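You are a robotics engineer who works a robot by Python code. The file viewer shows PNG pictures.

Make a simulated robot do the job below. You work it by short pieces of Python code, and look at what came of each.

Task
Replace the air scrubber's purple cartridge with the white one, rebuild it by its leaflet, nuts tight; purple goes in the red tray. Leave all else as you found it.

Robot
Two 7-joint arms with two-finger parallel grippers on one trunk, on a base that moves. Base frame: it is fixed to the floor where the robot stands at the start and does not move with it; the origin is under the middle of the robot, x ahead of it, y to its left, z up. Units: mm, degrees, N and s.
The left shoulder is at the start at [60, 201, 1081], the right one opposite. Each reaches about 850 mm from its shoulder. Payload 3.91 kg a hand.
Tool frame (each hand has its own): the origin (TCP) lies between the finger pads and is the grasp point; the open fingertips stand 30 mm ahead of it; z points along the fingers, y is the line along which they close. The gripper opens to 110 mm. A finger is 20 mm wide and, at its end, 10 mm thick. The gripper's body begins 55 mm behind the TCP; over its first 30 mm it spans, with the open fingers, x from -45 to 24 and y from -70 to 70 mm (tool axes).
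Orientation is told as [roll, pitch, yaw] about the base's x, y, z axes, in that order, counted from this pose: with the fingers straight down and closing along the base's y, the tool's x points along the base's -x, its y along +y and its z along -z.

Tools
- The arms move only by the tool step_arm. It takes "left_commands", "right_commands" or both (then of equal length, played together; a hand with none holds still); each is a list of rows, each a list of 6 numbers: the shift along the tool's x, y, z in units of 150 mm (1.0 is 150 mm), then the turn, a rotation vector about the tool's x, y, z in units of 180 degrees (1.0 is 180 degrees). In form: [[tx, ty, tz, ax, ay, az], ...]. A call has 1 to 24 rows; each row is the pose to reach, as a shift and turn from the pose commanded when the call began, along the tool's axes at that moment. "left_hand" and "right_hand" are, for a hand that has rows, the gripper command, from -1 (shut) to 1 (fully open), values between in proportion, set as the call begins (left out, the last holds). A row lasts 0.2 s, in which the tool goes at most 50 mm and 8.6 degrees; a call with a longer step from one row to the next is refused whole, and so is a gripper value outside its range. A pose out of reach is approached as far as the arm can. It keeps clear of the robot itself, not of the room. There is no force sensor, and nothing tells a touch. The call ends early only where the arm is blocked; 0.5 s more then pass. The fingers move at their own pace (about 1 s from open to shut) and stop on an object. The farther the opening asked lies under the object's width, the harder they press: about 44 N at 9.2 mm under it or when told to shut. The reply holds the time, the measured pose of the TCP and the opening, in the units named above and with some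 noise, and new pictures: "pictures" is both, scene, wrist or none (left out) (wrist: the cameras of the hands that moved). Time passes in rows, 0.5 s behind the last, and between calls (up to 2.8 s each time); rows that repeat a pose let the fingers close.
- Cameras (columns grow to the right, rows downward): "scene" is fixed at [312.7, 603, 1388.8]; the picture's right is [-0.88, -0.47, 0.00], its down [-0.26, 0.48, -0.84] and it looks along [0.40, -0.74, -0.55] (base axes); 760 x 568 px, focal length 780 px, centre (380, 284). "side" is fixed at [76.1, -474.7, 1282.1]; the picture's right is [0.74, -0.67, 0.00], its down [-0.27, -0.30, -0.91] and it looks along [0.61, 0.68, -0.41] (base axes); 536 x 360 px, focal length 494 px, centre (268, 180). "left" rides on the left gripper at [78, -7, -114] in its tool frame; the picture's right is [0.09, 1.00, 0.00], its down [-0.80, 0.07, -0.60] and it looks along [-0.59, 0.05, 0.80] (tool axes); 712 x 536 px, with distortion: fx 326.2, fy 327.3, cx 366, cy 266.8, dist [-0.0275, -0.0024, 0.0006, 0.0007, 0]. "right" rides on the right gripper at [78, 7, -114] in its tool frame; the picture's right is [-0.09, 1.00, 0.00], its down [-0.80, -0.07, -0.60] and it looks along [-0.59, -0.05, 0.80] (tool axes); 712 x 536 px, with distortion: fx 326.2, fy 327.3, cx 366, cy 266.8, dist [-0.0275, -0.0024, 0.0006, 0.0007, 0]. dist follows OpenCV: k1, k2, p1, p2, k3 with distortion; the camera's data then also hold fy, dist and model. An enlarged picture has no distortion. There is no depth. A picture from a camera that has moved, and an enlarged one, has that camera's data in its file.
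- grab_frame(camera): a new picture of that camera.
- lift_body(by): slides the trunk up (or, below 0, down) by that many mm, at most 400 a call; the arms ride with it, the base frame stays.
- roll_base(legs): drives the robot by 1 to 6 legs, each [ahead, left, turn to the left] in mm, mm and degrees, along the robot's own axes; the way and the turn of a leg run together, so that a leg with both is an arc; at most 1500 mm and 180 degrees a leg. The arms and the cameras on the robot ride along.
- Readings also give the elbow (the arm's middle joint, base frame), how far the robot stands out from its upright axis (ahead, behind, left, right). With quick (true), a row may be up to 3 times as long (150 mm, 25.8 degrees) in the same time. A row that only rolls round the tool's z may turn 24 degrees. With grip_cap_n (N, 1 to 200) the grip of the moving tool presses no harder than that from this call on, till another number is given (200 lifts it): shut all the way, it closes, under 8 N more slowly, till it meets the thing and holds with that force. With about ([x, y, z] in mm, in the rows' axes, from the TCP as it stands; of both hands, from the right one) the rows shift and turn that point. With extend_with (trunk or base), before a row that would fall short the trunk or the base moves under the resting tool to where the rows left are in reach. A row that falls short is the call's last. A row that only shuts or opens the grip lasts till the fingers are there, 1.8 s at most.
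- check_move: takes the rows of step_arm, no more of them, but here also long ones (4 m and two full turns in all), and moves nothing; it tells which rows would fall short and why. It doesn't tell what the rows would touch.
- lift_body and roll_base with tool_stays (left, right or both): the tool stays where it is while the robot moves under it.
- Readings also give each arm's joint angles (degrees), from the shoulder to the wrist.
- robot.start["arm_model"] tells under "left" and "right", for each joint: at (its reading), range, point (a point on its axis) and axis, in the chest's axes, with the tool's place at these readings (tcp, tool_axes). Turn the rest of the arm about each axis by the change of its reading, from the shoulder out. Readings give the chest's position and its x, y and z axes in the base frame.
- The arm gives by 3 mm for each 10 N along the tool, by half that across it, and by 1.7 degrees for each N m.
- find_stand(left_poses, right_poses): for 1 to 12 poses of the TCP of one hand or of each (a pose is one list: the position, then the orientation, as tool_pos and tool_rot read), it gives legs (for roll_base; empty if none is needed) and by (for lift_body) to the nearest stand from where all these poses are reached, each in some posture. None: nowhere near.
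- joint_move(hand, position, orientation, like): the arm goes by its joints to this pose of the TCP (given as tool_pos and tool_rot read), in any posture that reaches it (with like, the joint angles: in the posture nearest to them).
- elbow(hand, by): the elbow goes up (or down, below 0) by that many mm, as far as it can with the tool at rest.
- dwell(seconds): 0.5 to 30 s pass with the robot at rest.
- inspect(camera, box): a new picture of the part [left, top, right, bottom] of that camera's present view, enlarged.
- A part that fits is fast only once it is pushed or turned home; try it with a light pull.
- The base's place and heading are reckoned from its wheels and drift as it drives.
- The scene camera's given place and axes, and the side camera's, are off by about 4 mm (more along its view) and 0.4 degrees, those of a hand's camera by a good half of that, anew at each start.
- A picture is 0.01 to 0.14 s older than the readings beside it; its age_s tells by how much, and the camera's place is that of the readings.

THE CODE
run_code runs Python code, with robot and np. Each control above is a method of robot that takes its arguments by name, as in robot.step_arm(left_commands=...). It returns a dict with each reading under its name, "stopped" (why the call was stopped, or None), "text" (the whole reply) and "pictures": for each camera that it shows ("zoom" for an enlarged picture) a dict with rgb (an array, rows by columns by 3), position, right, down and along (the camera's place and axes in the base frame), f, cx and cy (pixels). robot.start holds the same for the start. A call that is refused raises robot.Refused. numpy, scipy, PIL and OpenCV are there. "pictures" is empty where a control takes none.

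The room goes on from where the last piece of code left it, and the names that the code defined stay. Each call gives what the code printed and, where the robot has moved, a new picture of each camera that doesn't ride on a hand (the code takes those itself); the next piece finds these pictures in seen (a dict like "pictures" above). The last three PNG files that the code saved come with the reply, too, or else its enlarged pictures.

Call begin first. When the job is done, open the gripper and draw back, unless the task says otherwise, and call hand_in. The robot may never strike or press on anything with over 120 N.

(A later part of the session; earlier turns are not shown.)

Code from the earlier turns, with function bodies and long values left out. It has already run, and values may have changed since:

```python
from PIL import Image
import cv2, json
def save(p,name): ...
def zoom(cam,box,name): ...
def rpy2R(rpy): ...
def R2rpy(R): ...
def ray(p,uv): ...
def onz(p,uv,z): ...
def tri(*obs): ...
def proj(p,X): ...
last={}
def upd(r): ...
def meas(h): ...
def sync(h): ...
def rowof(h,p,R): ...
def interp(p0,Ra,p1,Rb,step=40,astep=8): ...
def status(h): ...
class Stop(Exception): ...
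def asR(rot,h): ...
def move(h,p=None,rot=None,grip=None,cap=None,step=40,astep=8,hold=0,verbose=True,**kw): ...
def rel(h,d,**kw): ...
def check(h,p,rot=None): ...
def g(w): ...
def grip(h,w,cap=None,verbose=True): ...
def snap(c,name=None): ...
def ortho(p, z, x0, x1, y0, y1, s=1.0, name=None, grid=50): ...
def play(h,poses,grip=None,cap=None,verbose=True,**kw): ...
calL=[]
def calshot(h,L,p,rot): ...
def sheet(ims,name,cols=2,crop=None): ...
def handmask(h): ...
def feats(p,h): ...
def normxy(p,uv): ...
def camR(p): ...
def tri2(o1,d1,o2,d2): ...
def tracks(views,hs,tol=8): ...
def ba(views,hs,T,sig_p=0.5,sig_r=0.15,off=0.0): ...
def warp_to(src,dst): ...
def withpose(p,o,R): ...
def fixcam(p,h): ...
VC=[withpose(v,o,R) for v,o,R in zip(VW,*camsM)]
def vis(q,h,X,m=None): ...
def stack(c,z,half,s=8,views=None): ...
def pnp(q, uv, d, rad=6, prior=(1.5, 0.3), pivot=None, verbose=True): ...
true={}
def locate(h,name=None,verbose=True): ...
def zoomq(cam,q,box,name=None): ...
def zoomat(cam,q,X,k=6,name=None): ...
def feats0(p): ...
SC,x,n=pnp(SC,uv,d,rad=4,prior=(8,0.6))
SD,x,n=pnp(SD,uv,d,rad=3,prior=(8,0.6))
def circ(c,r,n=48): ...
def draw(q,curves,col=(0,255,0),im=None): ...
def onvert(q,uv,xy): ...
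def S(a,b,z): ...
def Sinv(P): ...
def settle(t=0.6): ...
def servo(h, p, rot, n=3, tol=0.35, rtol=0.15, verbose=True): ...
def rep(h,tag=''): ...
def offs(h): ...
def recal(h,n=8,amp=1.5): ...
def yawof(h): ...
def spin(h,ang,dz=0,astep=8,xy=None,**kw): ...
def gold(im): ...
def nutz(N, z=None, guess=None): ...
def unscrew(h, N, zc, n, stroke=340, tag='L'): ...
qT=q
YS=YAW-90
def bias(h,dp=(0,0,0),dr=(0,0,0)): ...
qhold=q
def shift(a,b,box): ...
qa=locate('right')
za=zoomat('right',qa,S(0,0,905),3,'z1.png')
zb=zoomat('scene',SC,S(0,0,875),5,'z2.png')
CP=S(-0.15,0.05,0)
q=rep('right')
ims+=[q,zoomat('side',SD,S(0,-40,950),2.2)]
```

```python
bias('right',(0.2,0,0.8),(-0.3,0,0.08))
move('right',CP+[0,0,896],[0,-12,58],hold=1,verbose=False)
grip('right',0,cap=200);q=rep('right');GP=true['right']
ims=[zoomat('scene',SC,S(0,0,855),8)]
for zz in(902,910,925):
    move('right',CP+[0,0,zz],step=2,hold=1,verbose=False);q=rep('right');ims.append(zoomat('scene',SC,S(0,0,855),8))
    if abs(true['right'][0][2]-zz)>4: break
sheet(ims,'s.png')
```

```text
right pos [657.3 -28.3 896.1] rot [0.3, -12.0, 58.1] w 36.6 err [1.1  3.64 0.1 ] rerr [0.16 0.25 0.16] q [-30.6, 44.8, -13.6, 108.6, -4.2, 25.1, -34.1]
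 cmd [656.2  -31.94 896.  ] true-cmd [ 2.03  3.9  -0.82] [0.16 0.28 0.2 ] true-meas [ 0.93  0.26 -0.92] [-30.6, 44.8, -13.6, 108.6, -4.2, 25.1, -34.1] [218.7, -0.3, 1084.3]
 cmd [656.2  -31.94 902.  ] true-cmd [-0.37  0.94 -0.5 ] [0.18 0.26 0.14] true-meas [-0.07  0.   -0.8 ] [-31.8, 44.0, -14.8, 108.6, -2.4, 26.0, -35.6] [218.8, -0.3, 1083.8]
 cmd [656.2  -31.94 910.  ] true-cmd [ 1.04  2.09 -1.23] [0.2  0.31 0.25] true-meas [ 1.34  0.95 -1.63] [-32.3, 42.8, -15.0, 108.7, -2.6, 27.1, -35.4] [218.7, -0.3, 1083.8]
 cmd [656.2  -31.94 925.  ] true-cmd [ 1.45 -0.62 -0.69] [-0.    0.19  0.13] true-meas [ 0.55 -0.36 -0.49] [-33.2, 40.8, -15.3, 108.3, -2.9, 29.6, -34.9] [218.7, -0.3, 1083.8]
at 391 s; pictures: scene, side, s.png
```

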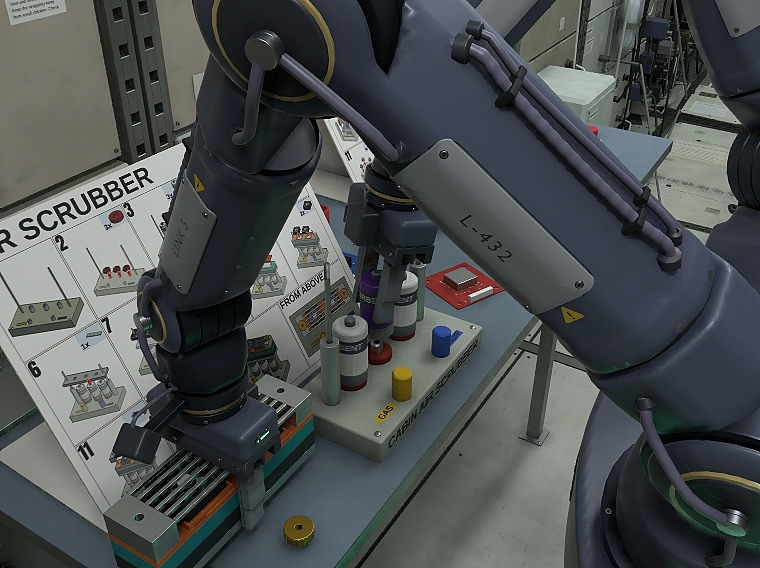

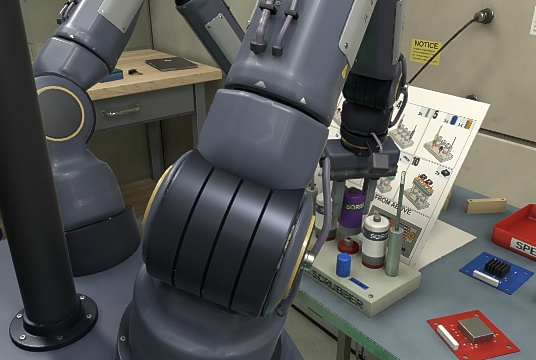

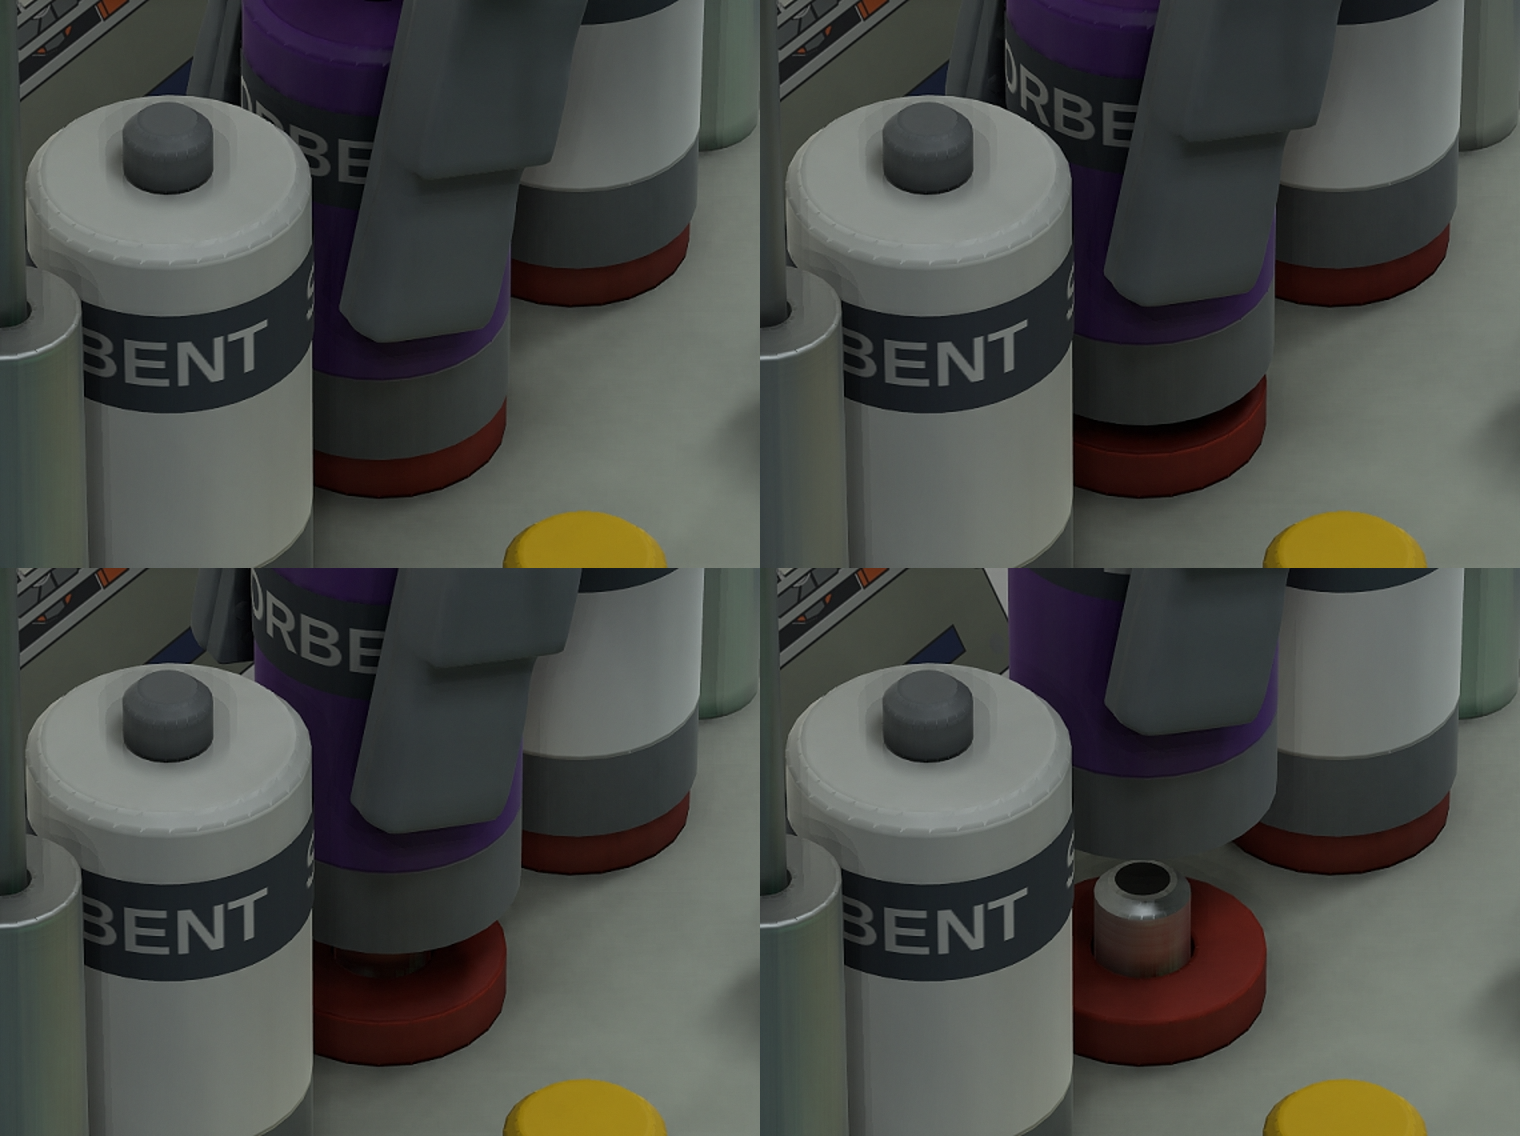

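```python
move('right',CP+[0,0,985],step=8,verbose=False);move('right',CP+[0,0,1090],step=15,verbose=False)
qs=locate('right');zs1=zoomat('right',qs,S(0,0,850),5);zs2=zoomat('scene',SC,S(0,0,850),10)
move('right',[680,-255,1090],[0,-12,20],step=25,verbose=False)
move('right',[780,-255,1020],[0,-12,-3],step=25,verbose=False)
move('right',[860,-252,950],step=20);print(last['right_elbow'])
move('right',[940,-250,920],step=15);q=rep('right');print(last['right_elbow'])
sheet([zs1,zs2,q,zoomat('side',SD,[900,-230,880],2)],'s.png')
```

```text
locate n 354 / 394 med 0.23 corr [-0.05 -0.08  0.42  0.03 -0.13  0.02]
 true right [ 656.45  -33.38 1092.32] [  0.21 -11.99  58.13]
right pos [ 859.3 -252.1  947.2] rot [0.3, -12.0, -3.1] w 36.6 err [-0.7 -0.1 -2.8] rerr [ 0.29 -0.02 -0.04] q [-12.8, 53.0, -30.0, 66.7, 5.9, 50.0, -5.4]
[539.3, -214.4, 1288.5]
right pos [ 941.1 -251.2  919.5] rot [0.3, -12.0, -3.1] w 36.6 err [ 1.1 -1.2 -0.5] rerr [ 0.29 -0.02 -0.04] q [-4.6, 70.2, -27.6, 34.8, 7.3, 63.4, -3.6]
 cmd [ 940. -250.  920.] true-cmd [-0.1  -1.42 -0.88] [0.22 0.16 0.03] true-meas [-1.2  -0.22 -0.38] [-4.6, 70.2, -27.6, 34.8, 7.3, 63.4, -3.6] [219.2, -0.6, 1083.8]
[592.2, -216.0, 1196.6]
at 402 s; pictures: scene, side, s.png
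```

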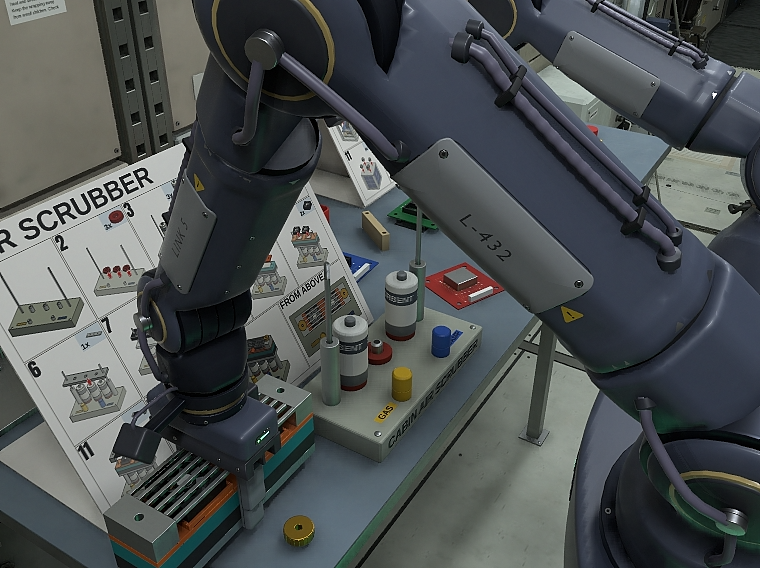

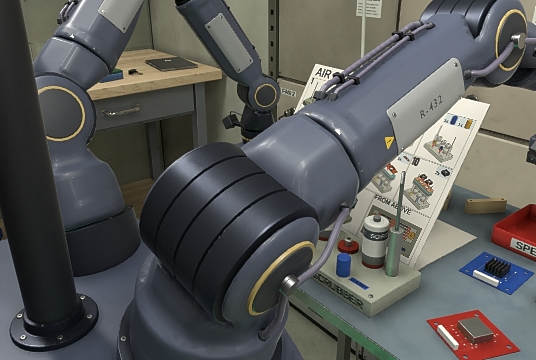

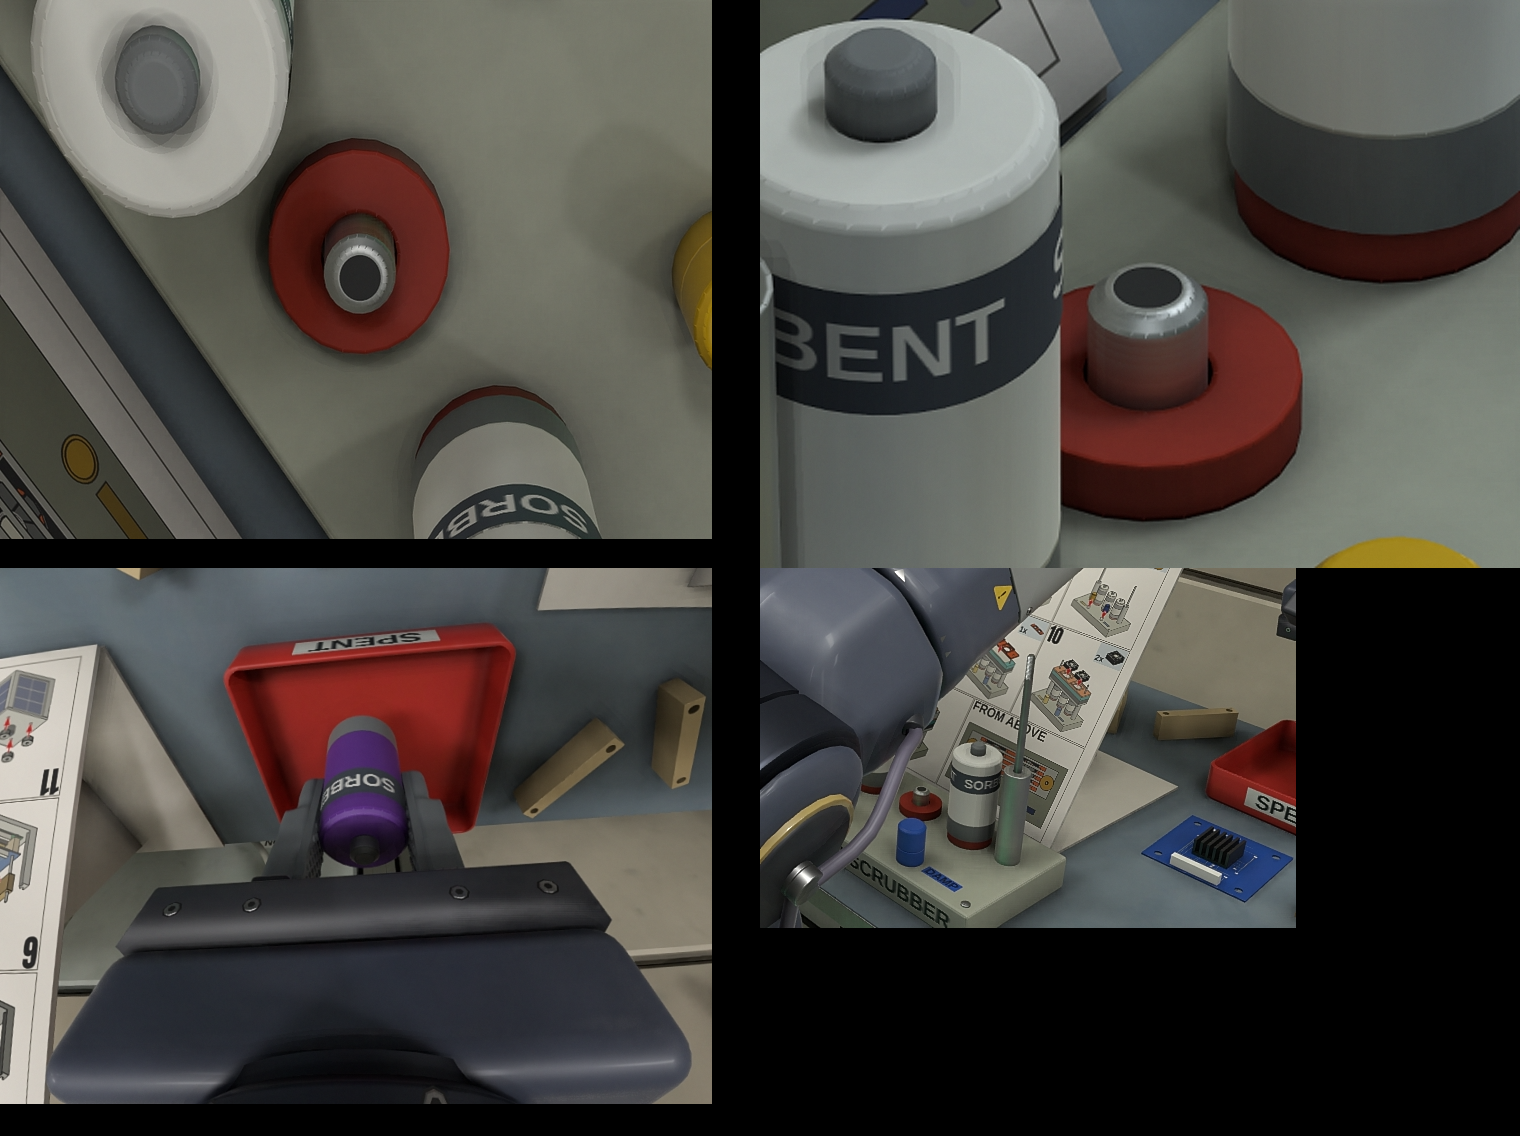

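```python
X,e=tri((zs1,(360,277)),(zs2,(387,286)));print('spigot',X,Sinv(X),e);SPG=X
move('right',[946,-250,875],step=10,verbose=False);rep('right')
move('right',[946,-250,862],step=3,hold=1,verbose=False);q=rep('right')
move('right',[946,-250,858],step=2,hold=1,verbose=False);q=rep('right');ims=[q]
grip('right',62);settle();q=rep('right');ims.append(q)
move('right',[932,-250,930],step=10,verbose=False);ims.append(snap('right'))
move('right',[850,-255,980],step=20,verbose=False);ims.append(snap('right'))
sheet(ims,'s.png',2,340)
```

```text
spigot [656.41 -31.88 850.84] [  0.06   0.13 850.84] [0.2, 0.2]
 cmd [ 946. -250.  875.] true-cmd [ 0.2 -1.5 -0.5] [ 0.29 -0.02 -0.04] true-meas [0. 0. 0.] [-2.2, 75.5, -26.9, 31.6, 7.5, 60.8, -3.6] [219.2, -0.6, 1083.9]
 cmd [ 946. -250.  862.] true-cmd [ 0.3 -0.1  0.2] [ 0.29 -0.02 -0.14] true-meas [0. 0. 0.] [-1.9, 76.6, -26.7, 31.4, 7.4, 59.9, -3.4] [219.2, -0.6, 1083.9]
 cmd [ 946. -250.  858.] true-cmd [0.9 0.8 4.2] [ 0.19 -0.11 -0.06] true-meas [0. 0. 0.] [-1.8, 77.0, -26.8, 30.8, 7.4, 60.0, -3.3] [218.6, -0.6, 1084.0]
right pos [ 945.9 -248.6  857. ] rot [0.1, -12.0, -3.2] w 61.2 err [-0.1  1.4 -1. ] rerr [ 0.1  -0.01 -0.18] q [-1.8, 77.2, -26.8, 31.2, 7.3, 59.4, -3.2]
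 cmd [ 946. -250.  858.] true-cmd [-0.26  0.5   0.57] [ 0.15  0.07 -0.35] true-meas [-0.06 -0.9   1.17] [-1.8, 77.2, -26.8, 31.3, 7.3, 59.4, -3.2] [219.2, -0.6, 1083.8]
at 411 s; pictures: scene, side, s.png
```

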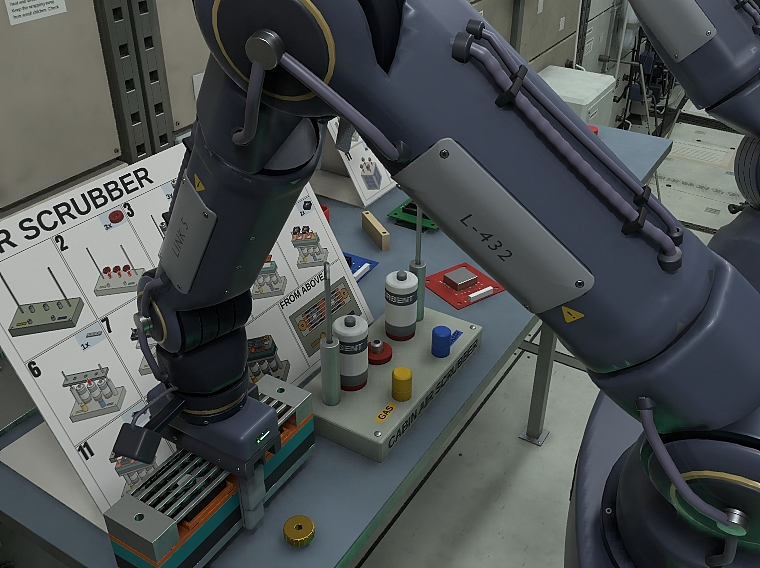

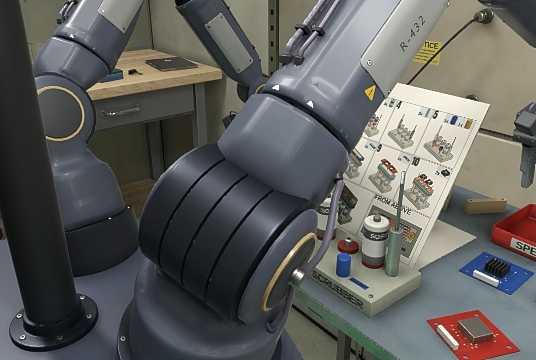

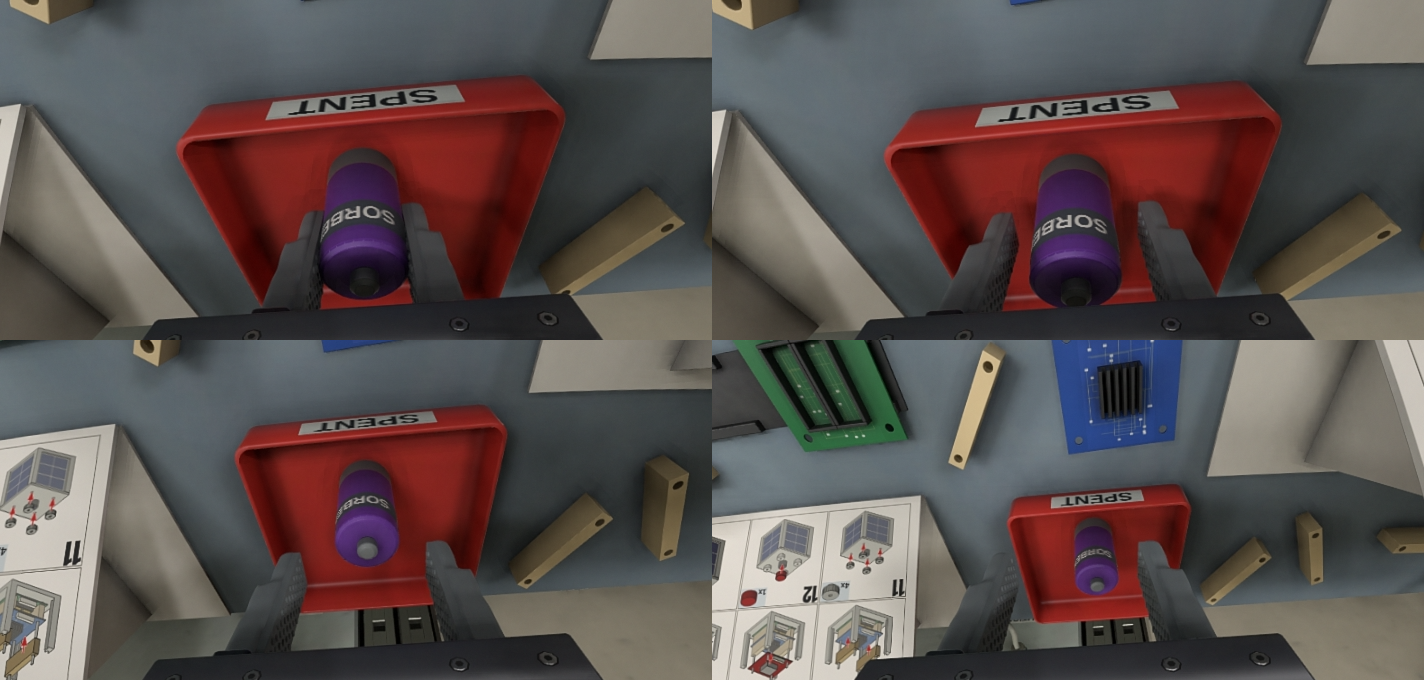

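```python
bias('right',(0,0,0),(0.15,0.1,0))
move('right',[720,-330,1000],[0,0,0],step=25,verbose=False)
WC=np.array([625.3,-450.8,869.])
move('right',[WC[0],WC[1],960],step=25,verbose=False);rep('right')
move('right',[WC[0],WC[1],880],step=12,verbose=False);rep('right')
move('right',[WC[0],WC[1],857.5],step=6,hold=1)
grip('right',0,cap=200)
move('right',[WC[0],WC[1],880],step=5,verbose=False);move('right',[WC[0],WC[1],1090],step=25,verbose=False)
move('right',[650,-200,1090],[0,0,30],step=25,verbose=False)
move('right',CP+[0,0,1090],[0,0,58],step=20,verbose=False);q=rep('right')
tp,tR=q['tcp']
def T(q,v): return np.array(v,float)@q['tcp'][1].T+q['tcp'][0]
def Tinv(q,X): return (np.array(X,float)-q['tcp'][0])@q['tcp'][1]
z=zoomat('right',q,tp-[0,0,15],3.3)
Image.fromarray(draw(z,[T(q,circ([0,0,-11.5],19)),T(q,circ([0,0,-19.5],6)),T(q,circ([0,0,56.5],19))])).save('z1.png')
```

```text
cmd [ 625.3 -450.8  960. ] true-cmd [-0.52 -0.4  -3.4 ] [-0.13 -0.03 -0.29] true-meas [-0.42 -0.7  -0.  ] [3.6, 26.5, -36.8, 96.6, -0.7, 49.4, -35.0] [220.4, -1.0, 1083.1]
 cmd [ 625.3 -450.8  880. ] true-cmd [ 0.3  0.7 -2.2] [-0.1  0.  -0.3] true-meas [0. 0. 0.] [11.0, 35.9, -32.2, 98.4, 3.6, 37.7, -38.5] [220.5, -0.9, 1083.1]
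right pos [ 625.3 -450.2  853.8] rot [-0.1, -0.1, -0.3] w 61.2 err [ 0.   0.6 -3.7] rerr [-0.1 -0.1 -0.3] q [13.2, 38.8, -30.7, 98.2, 4.7, 34.9, -39.3]
right pos [ 625.2 -450.5  854. ] rot [0.0, 0.0, -0.3] w 36.6 err [-0.1  0.3 -3.5] rerr [-0.  -0.  -0.3] q [13.3, 38.8, -30.6, 98.0, 4.7, 35.2, -39.3]
 cmd [ 656.2   -31.94 1090.  ] true-cmd [ 1.43  0.36 -0.28] [ 0.05 -0.15 -0.12] true-meas [0.43 1.82 0.72] [-39.7, 30.2, -12.2, 89.3, -11.9, 70.8, -24.3] [219.9, 0.1, 1083.3]
at 428 s; pictures: scene, side, z1.png
```

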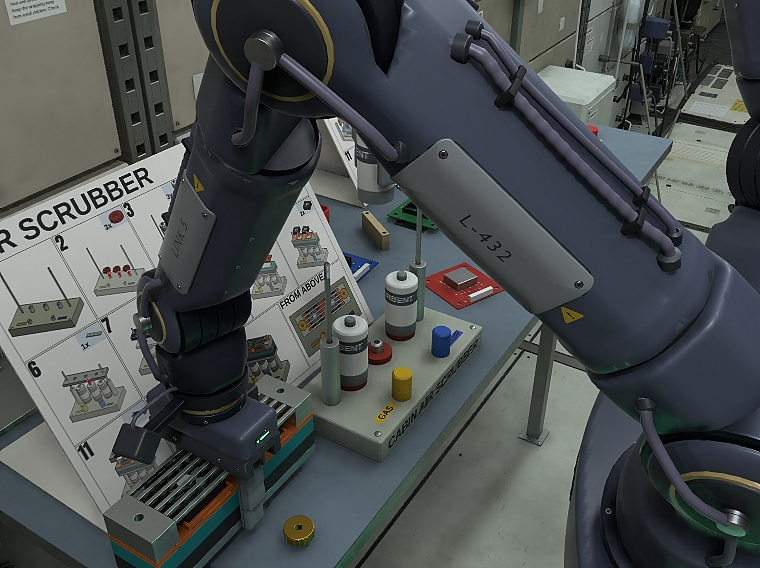

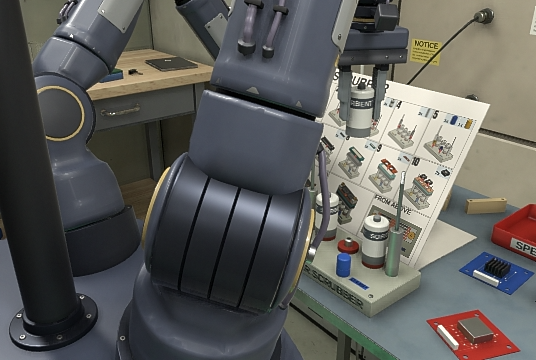

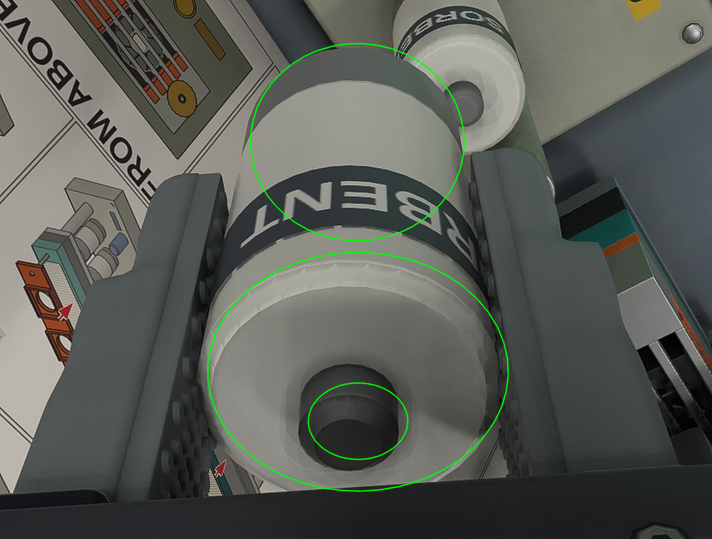

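```python
WO=np.array([0.2,-1.0,0])
ims=[draw(z,[T(q,circ(WO+[0,0,-15],19)),T(q,circ(WO+[0,0,-22],6)),T(q,circ(WO+[0,0,53],19))])]
R58=rpy2R([0,0,58]);WT=np.array([SPG[0],SPG[1],0])-R58@WO;print(WT)
E=[]
for zz in(1050,1010,980,950,930,915,909):
    move('right',WT+[0,0,zz],R58,step=10,hold=1,verbose=False);e,q=offs('right');E.append(e);print(zz,q['n'],e)
print(np.mean(E,0))
print('bottom centre - spigot',T(q,WO+[0,0,53])-SPG)
z=zoomat('scene',SC,S(0,0,855),8);ims.append(draw(z,[T(q,circ(WO+[0,0,53],19))]))
z=zoomat('side',SD,S(0,0,855),6);ims.append(draw(z,[T(q,circ(WO+[0,0,53],19))]));ims.append(q)
sheet(ims,'s.png')
```

```text
[655.67 -31.18   0.  ]
1050 286 [ 2.48 -1.43 -2.68  0.2  -0.09 -0.21]
1010 172 [ 1.95  0.84 -1.03  0.31 -0.12 -0.16]
980 109 [ 0.32 -1.46 -1.81  0.26 -0.17 -0.15]
950 55 [ 0.04  1.16 -0.22  0.36 -0.06 -0.19]
930 37 [ 0.43  0.97 -1.43  0.27 -0.08 -0.11]
915 22 [ 0.48  0.95 -1.72  0.29 -0.11 -0.17]
909 21 [ 1.06  3.96  0.5   0.11 -0.32 -0.26]
[ 0.97  0.71 -1.2   0.26 -0.14 -0.18]
bottom centre - spigot [1.36 4.06 5.66]
at 436 s; pictures: scene, side, s.png
```

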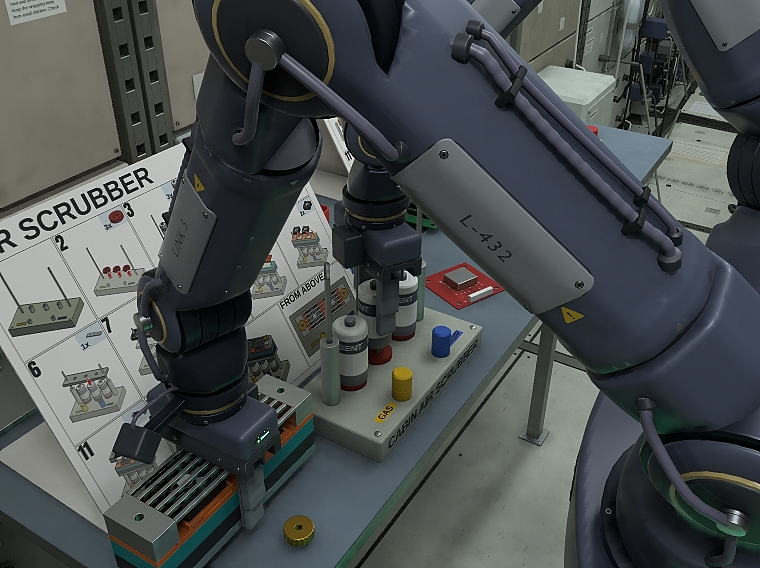

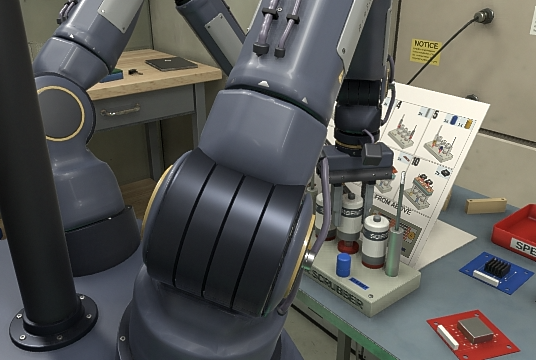

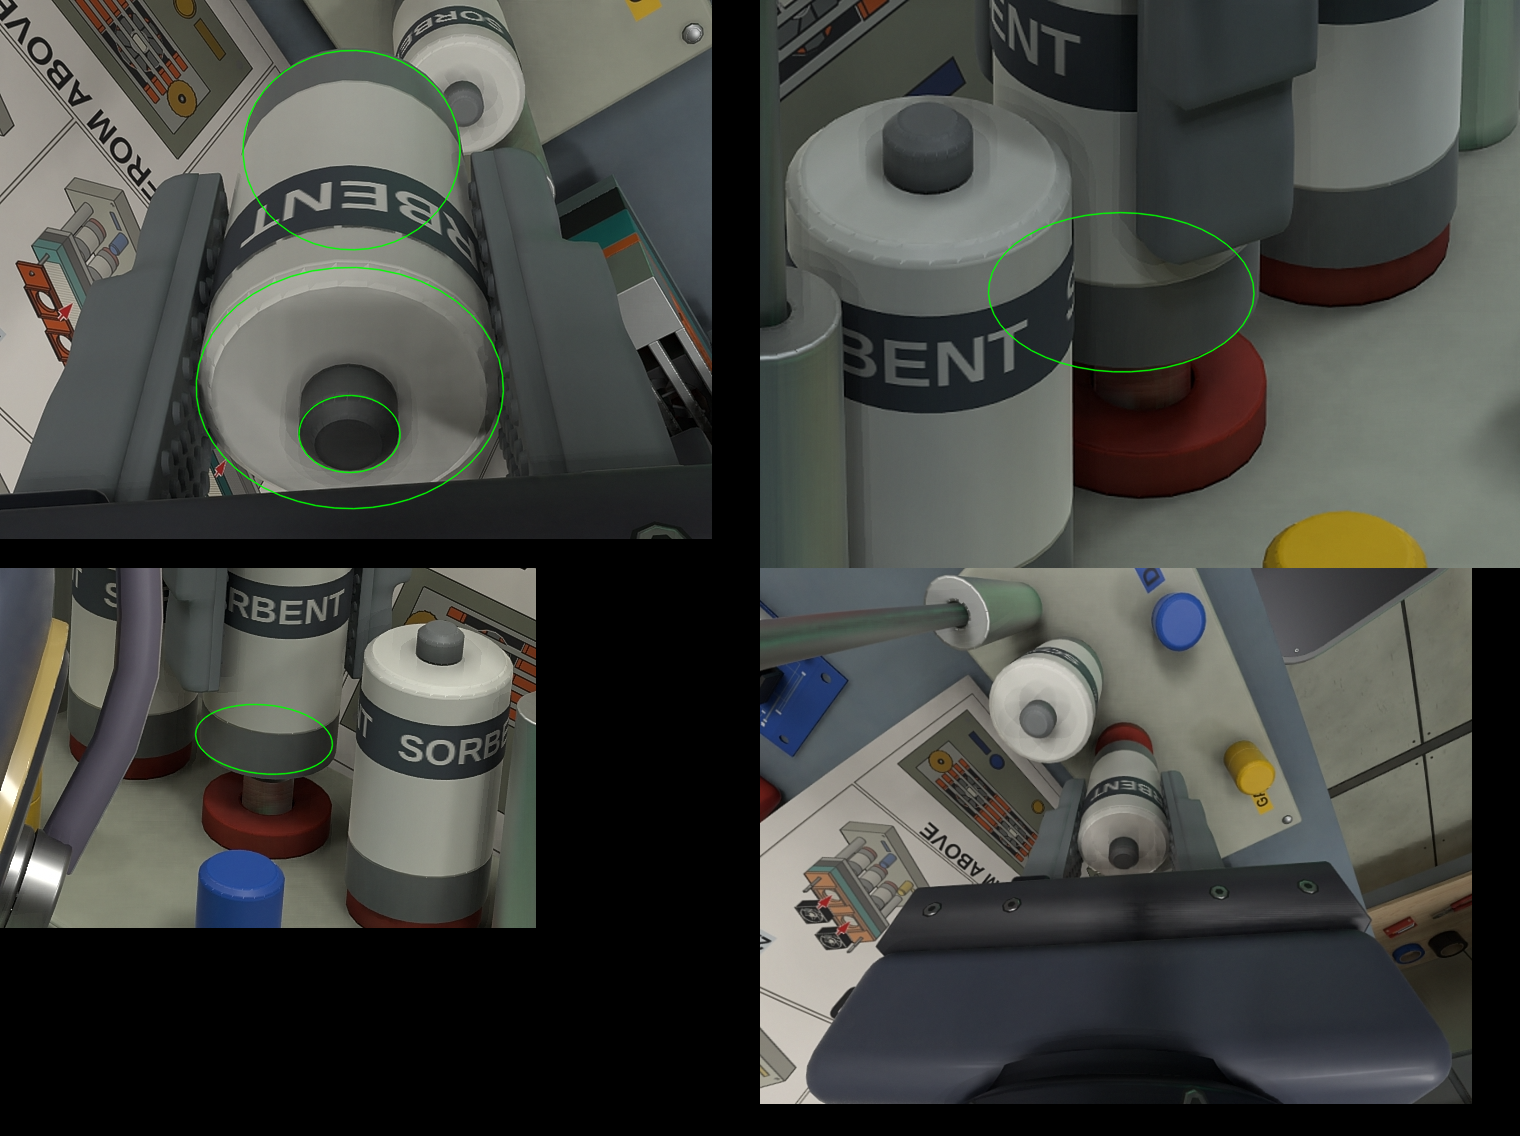

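```python
bias('right',(0.8,1.0,-1.1),(0.26,-0.12,-0.17))
ims=[]
for zz in(907,901,895):
    move('right',WT+[0,0,zz],R58,step=1.5,hold=1);
    z=zoomat('side',SD,S(0,0,855),7);ims.append(draw(z,[circ([SPG[0],SPG[1],zz-53],19)]))
    if meas('right')[0][2]-zz>3: break
z=zoomat('scene',SC,S(0,0,855),10);ims.append(z)
sheet(ims,'s.png')
```

```text
right pos [655.  -33.  908.4] rot [-0.1, 0.4, 57.8] w 36.6 err [-0.67 -1.82  1.4 ] rerr [-0.39  0.13 -0.2 ] q [-34.5, 47.4, -13.9, 101.0, -12.6, 41.7, -23.4]
right pos [654.2 -31.4 900.9] rot [-0.2, 0.4, 57.8] w 36.6 err [-1.47 -0.22 -0.1 ] rerr [-0.45  0.04 -0.2 ] q [-34.4, 48.0, -14.0, 101.3, -12.7, 40.6, -23.2]
right pos [654.1 -31.5 893.9] rot [-0.2, 0.5, 57.8] w 36.6 err [-1.57 -0.32 -1.1 ] rerr [-0.53  0.1  -0.2 ] q [-34.1, 49.0, -13.9, 101.1, -12.7, 40.0, -23.2]
at 440 s; pictures: scene, side, s.png
```

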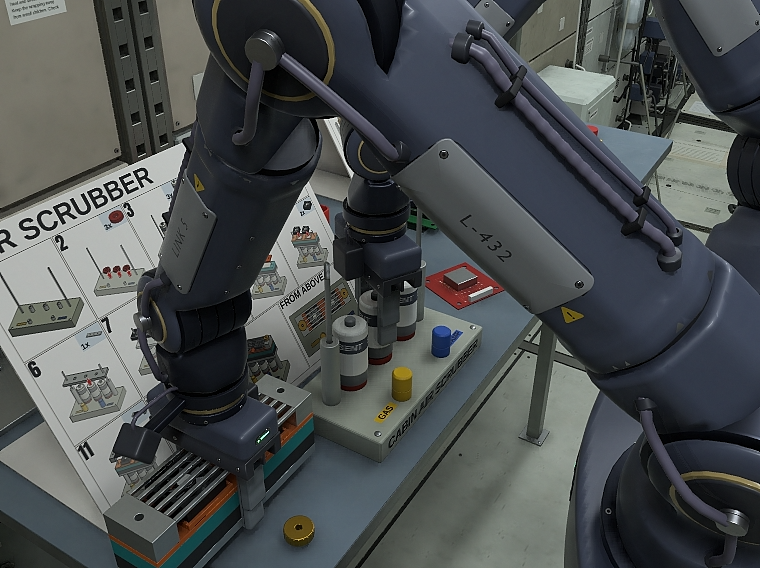

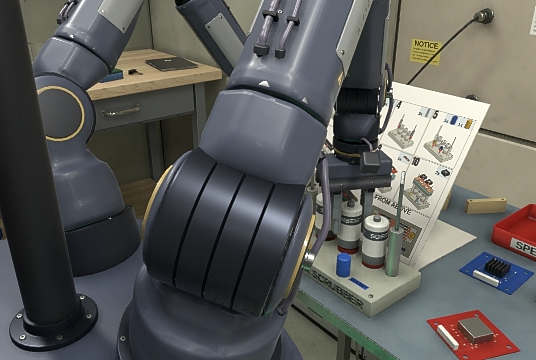

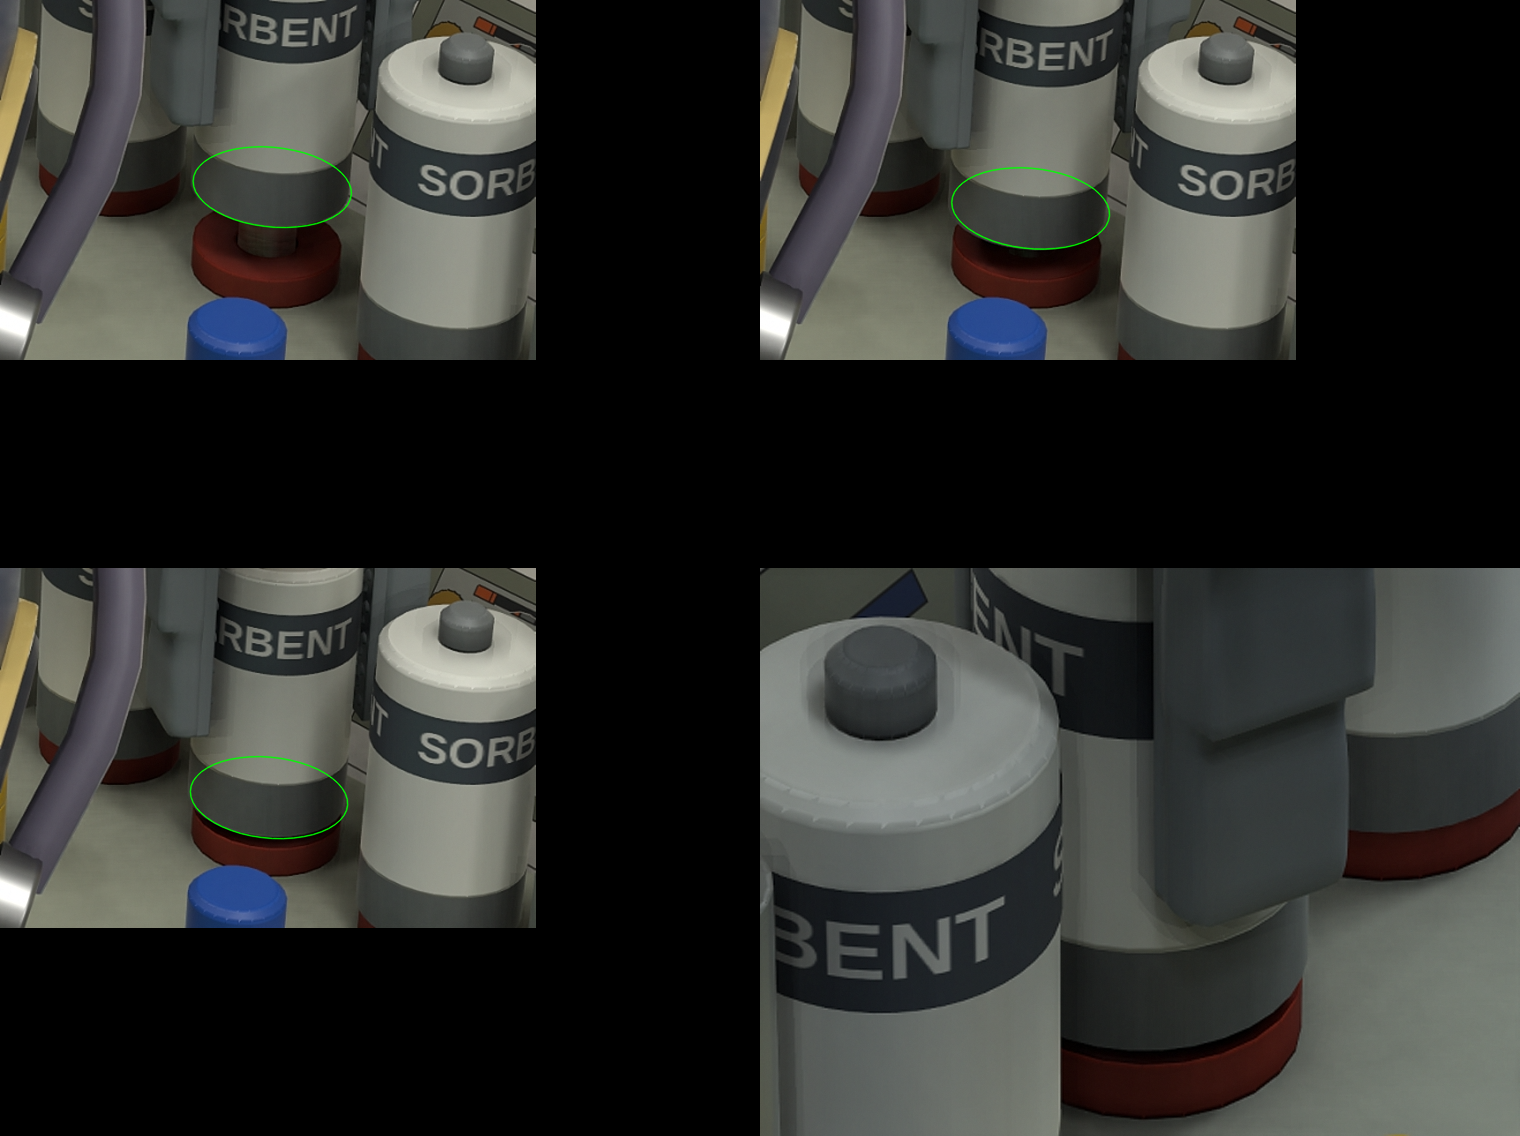

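```python
move('right',WT+[0.4,0,888.5],R58,step=1.5,hold=2)
grip('right',54)
move('right',WT+[0,0,960],step=8,verbose=False);move('right',WT+[0,0,1060],step=15,verbose=False)
qa2=locate('right');za2=zoomat('right',qa2,S(0,0,905),3);zb2=zoomat('scene',SC,S(0,0,875),5)
cur=[c for b in(-54,0,54) for c in(circ(S(-0.15,b,916),3.5),circ(S(-0.15,b,907),19))]
sheet([draw(za2,cur),draw(zb2,cur),draw(za,cur),draw(zb,cur)],'s.png')
```

```text
right pos [656.1 -32.1 893.2] rot [-0.1, 0.4, 57.8] w 36.6 err [ 0.03 -0.92  4.7 ] rerr [-0.39  0.13 -0.2 ] q [-33.8, 49.5, -13.9, 101.0, -12.7, 39.6, -23.3]
right pos [656.3 -32.3 888.2] rot [0.1, 0.0, 57.9] w 53.3 err [ 0.23 -1.12 -0.3 ] rerr [ 0.05  0.08 -0.1 ] q [-33.4, 49.6, -13.7, 101.4, -12.7, 38.6, -23.6]
locate n 343 / 395 med 0.25 corr [-0.52  0.43  0.99  0.05 -0.06  0.01]
 true right [ 656.08  -31.37 1061.59] [-0.02 -0.17 57.91]
at 446 s; pictures: scene, side, s.png
```

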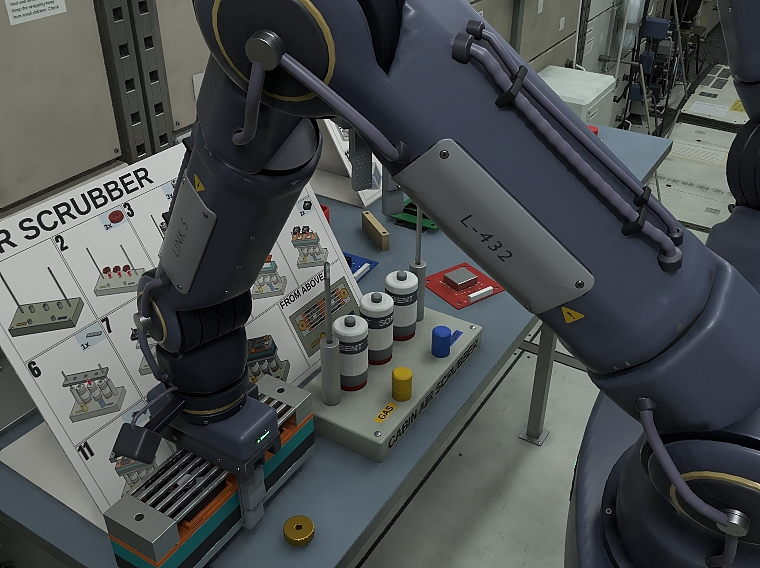

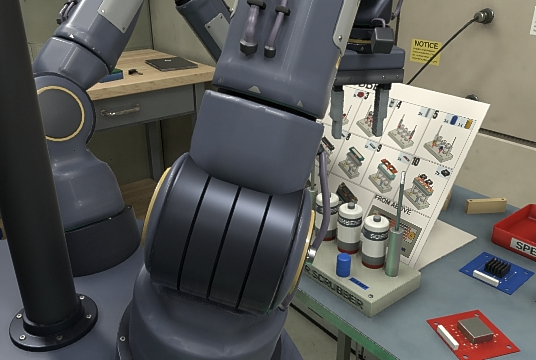

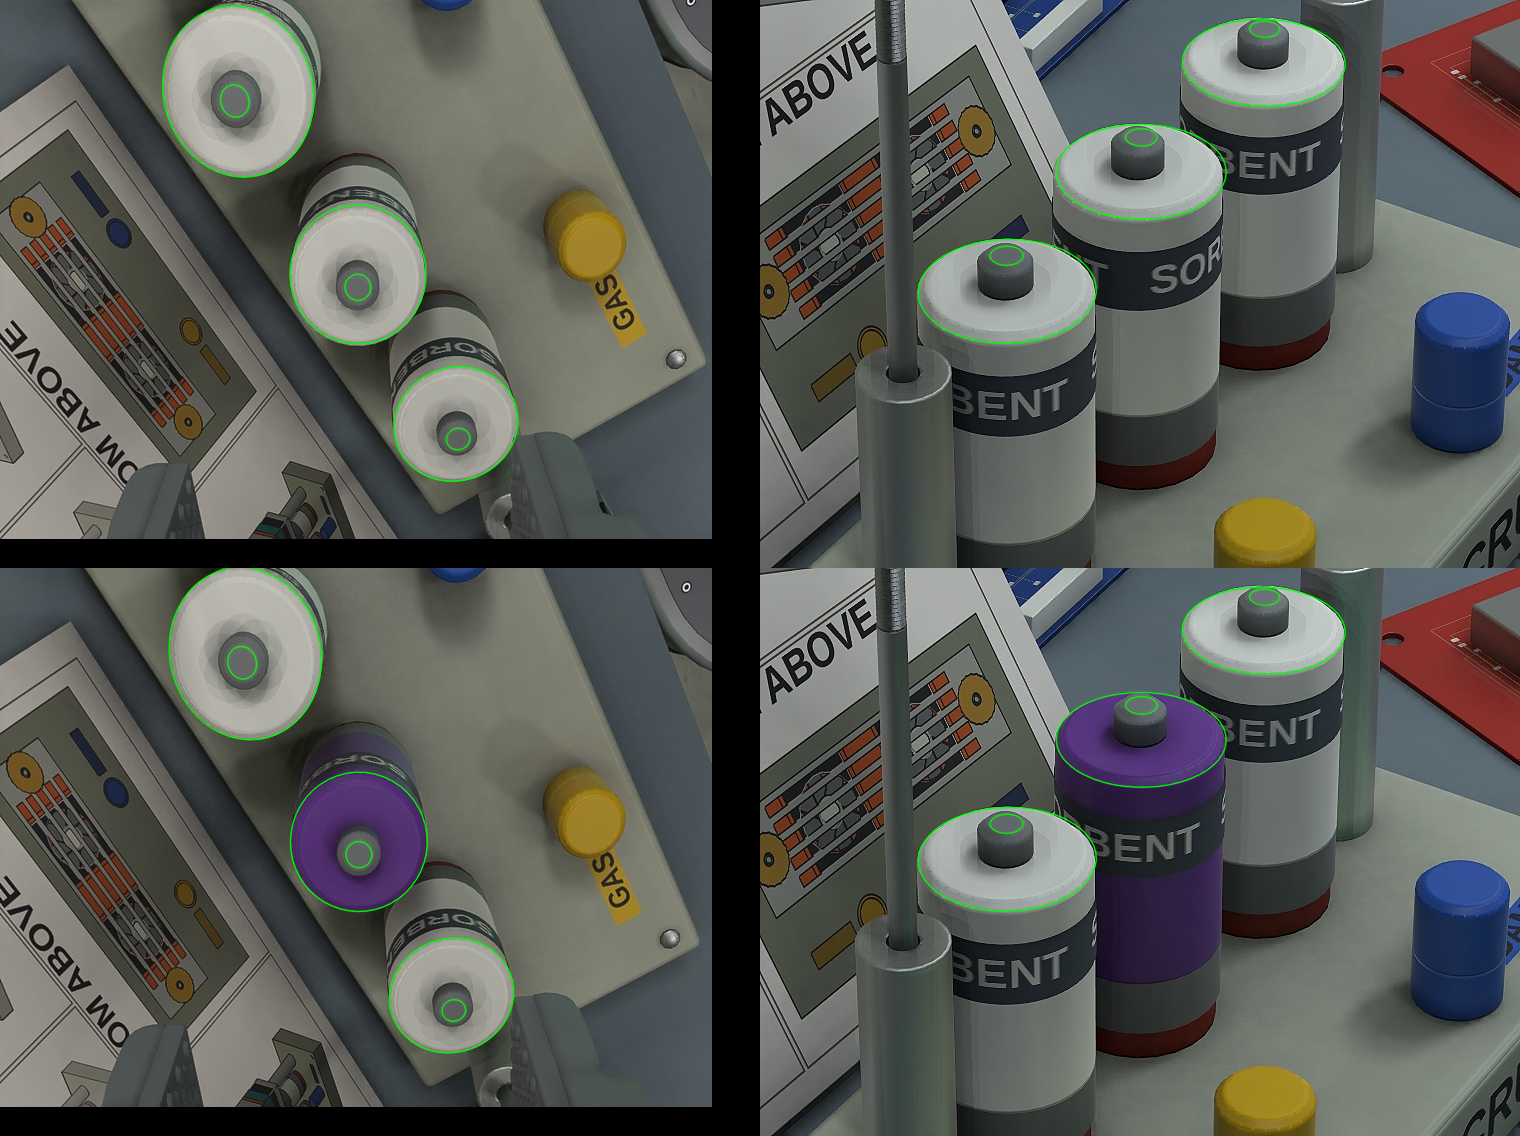

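```python
move('right',[620,-250,1100],[0,0,20],verbose=False);move('right',[600,-400,1100],[0,0,0],verbose=False)
q=snap('left');print(shift(qhold,q,(290,0,480,280)),last['left_width'])
move('left',[678,224,900],step=8,verbose=False);move('left',[678,224,1065],step=12,verbose=False)
move('left',S(0,0,1065),[0,0,YS],step=12,verbose=False)
E=[]
for zz in(1060,1056,1052,1049,1046,1043,1046,1043):
    move('left',S(0,0,zz),step=3,hold=1,verbose=False);e,q=offs('left');E.append(e);print(zz,q['n'],e)
print(np.mean(E,0));qh2=q
zA=zoomat('scene',SC,S(-5,100,1050),5,'z1.png');zB=zoomat('side',SD,S(-5,-100,1050),5,'z2.png')
print(shift(qhold,q,(290,0,480,280)))
```

```text
(0.9673477347904674, array([[ 1.  , -0.  ,  0.3 ],
       [ 0.  ,  1.  , -0.44]], dtype=float32)) 55.8
1060 175 [-0.72 -2.16  1.32  0.05  0.13  0.22]
1056 164 [-2.46 -2.78  0.7   0.14  0.33  0.06]
1052 173 [-1.27 -0.44 -0.46  0.21  0.21  0.12]
1049 159 [-0.12 -0.47  0.58  0.22  0.32 -0.02]
1046 159 [ 0.94 -0.47 -0.61  0.07  0.12  0.01]
1043 152 [ 0.96 -1.73  0.99  0.16  0.23  0.  ]
1046 164 [ 0.97 -1.55  0.15  0.15  0.16  0.08]
1043 142 [-0.54 -0.96  0.24  0.23  0.24 -0.02]
[-0.28 -1.32  0.36  0.15  0.22  0.06]
(0.9997654921315637, array([[ 1.  ,  0.  , -0.04],
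       [-0.  ,  1.  , -0.07]], dtype=float32))
at 464 s; pictures: scene, side, z1.png, z2.png
```

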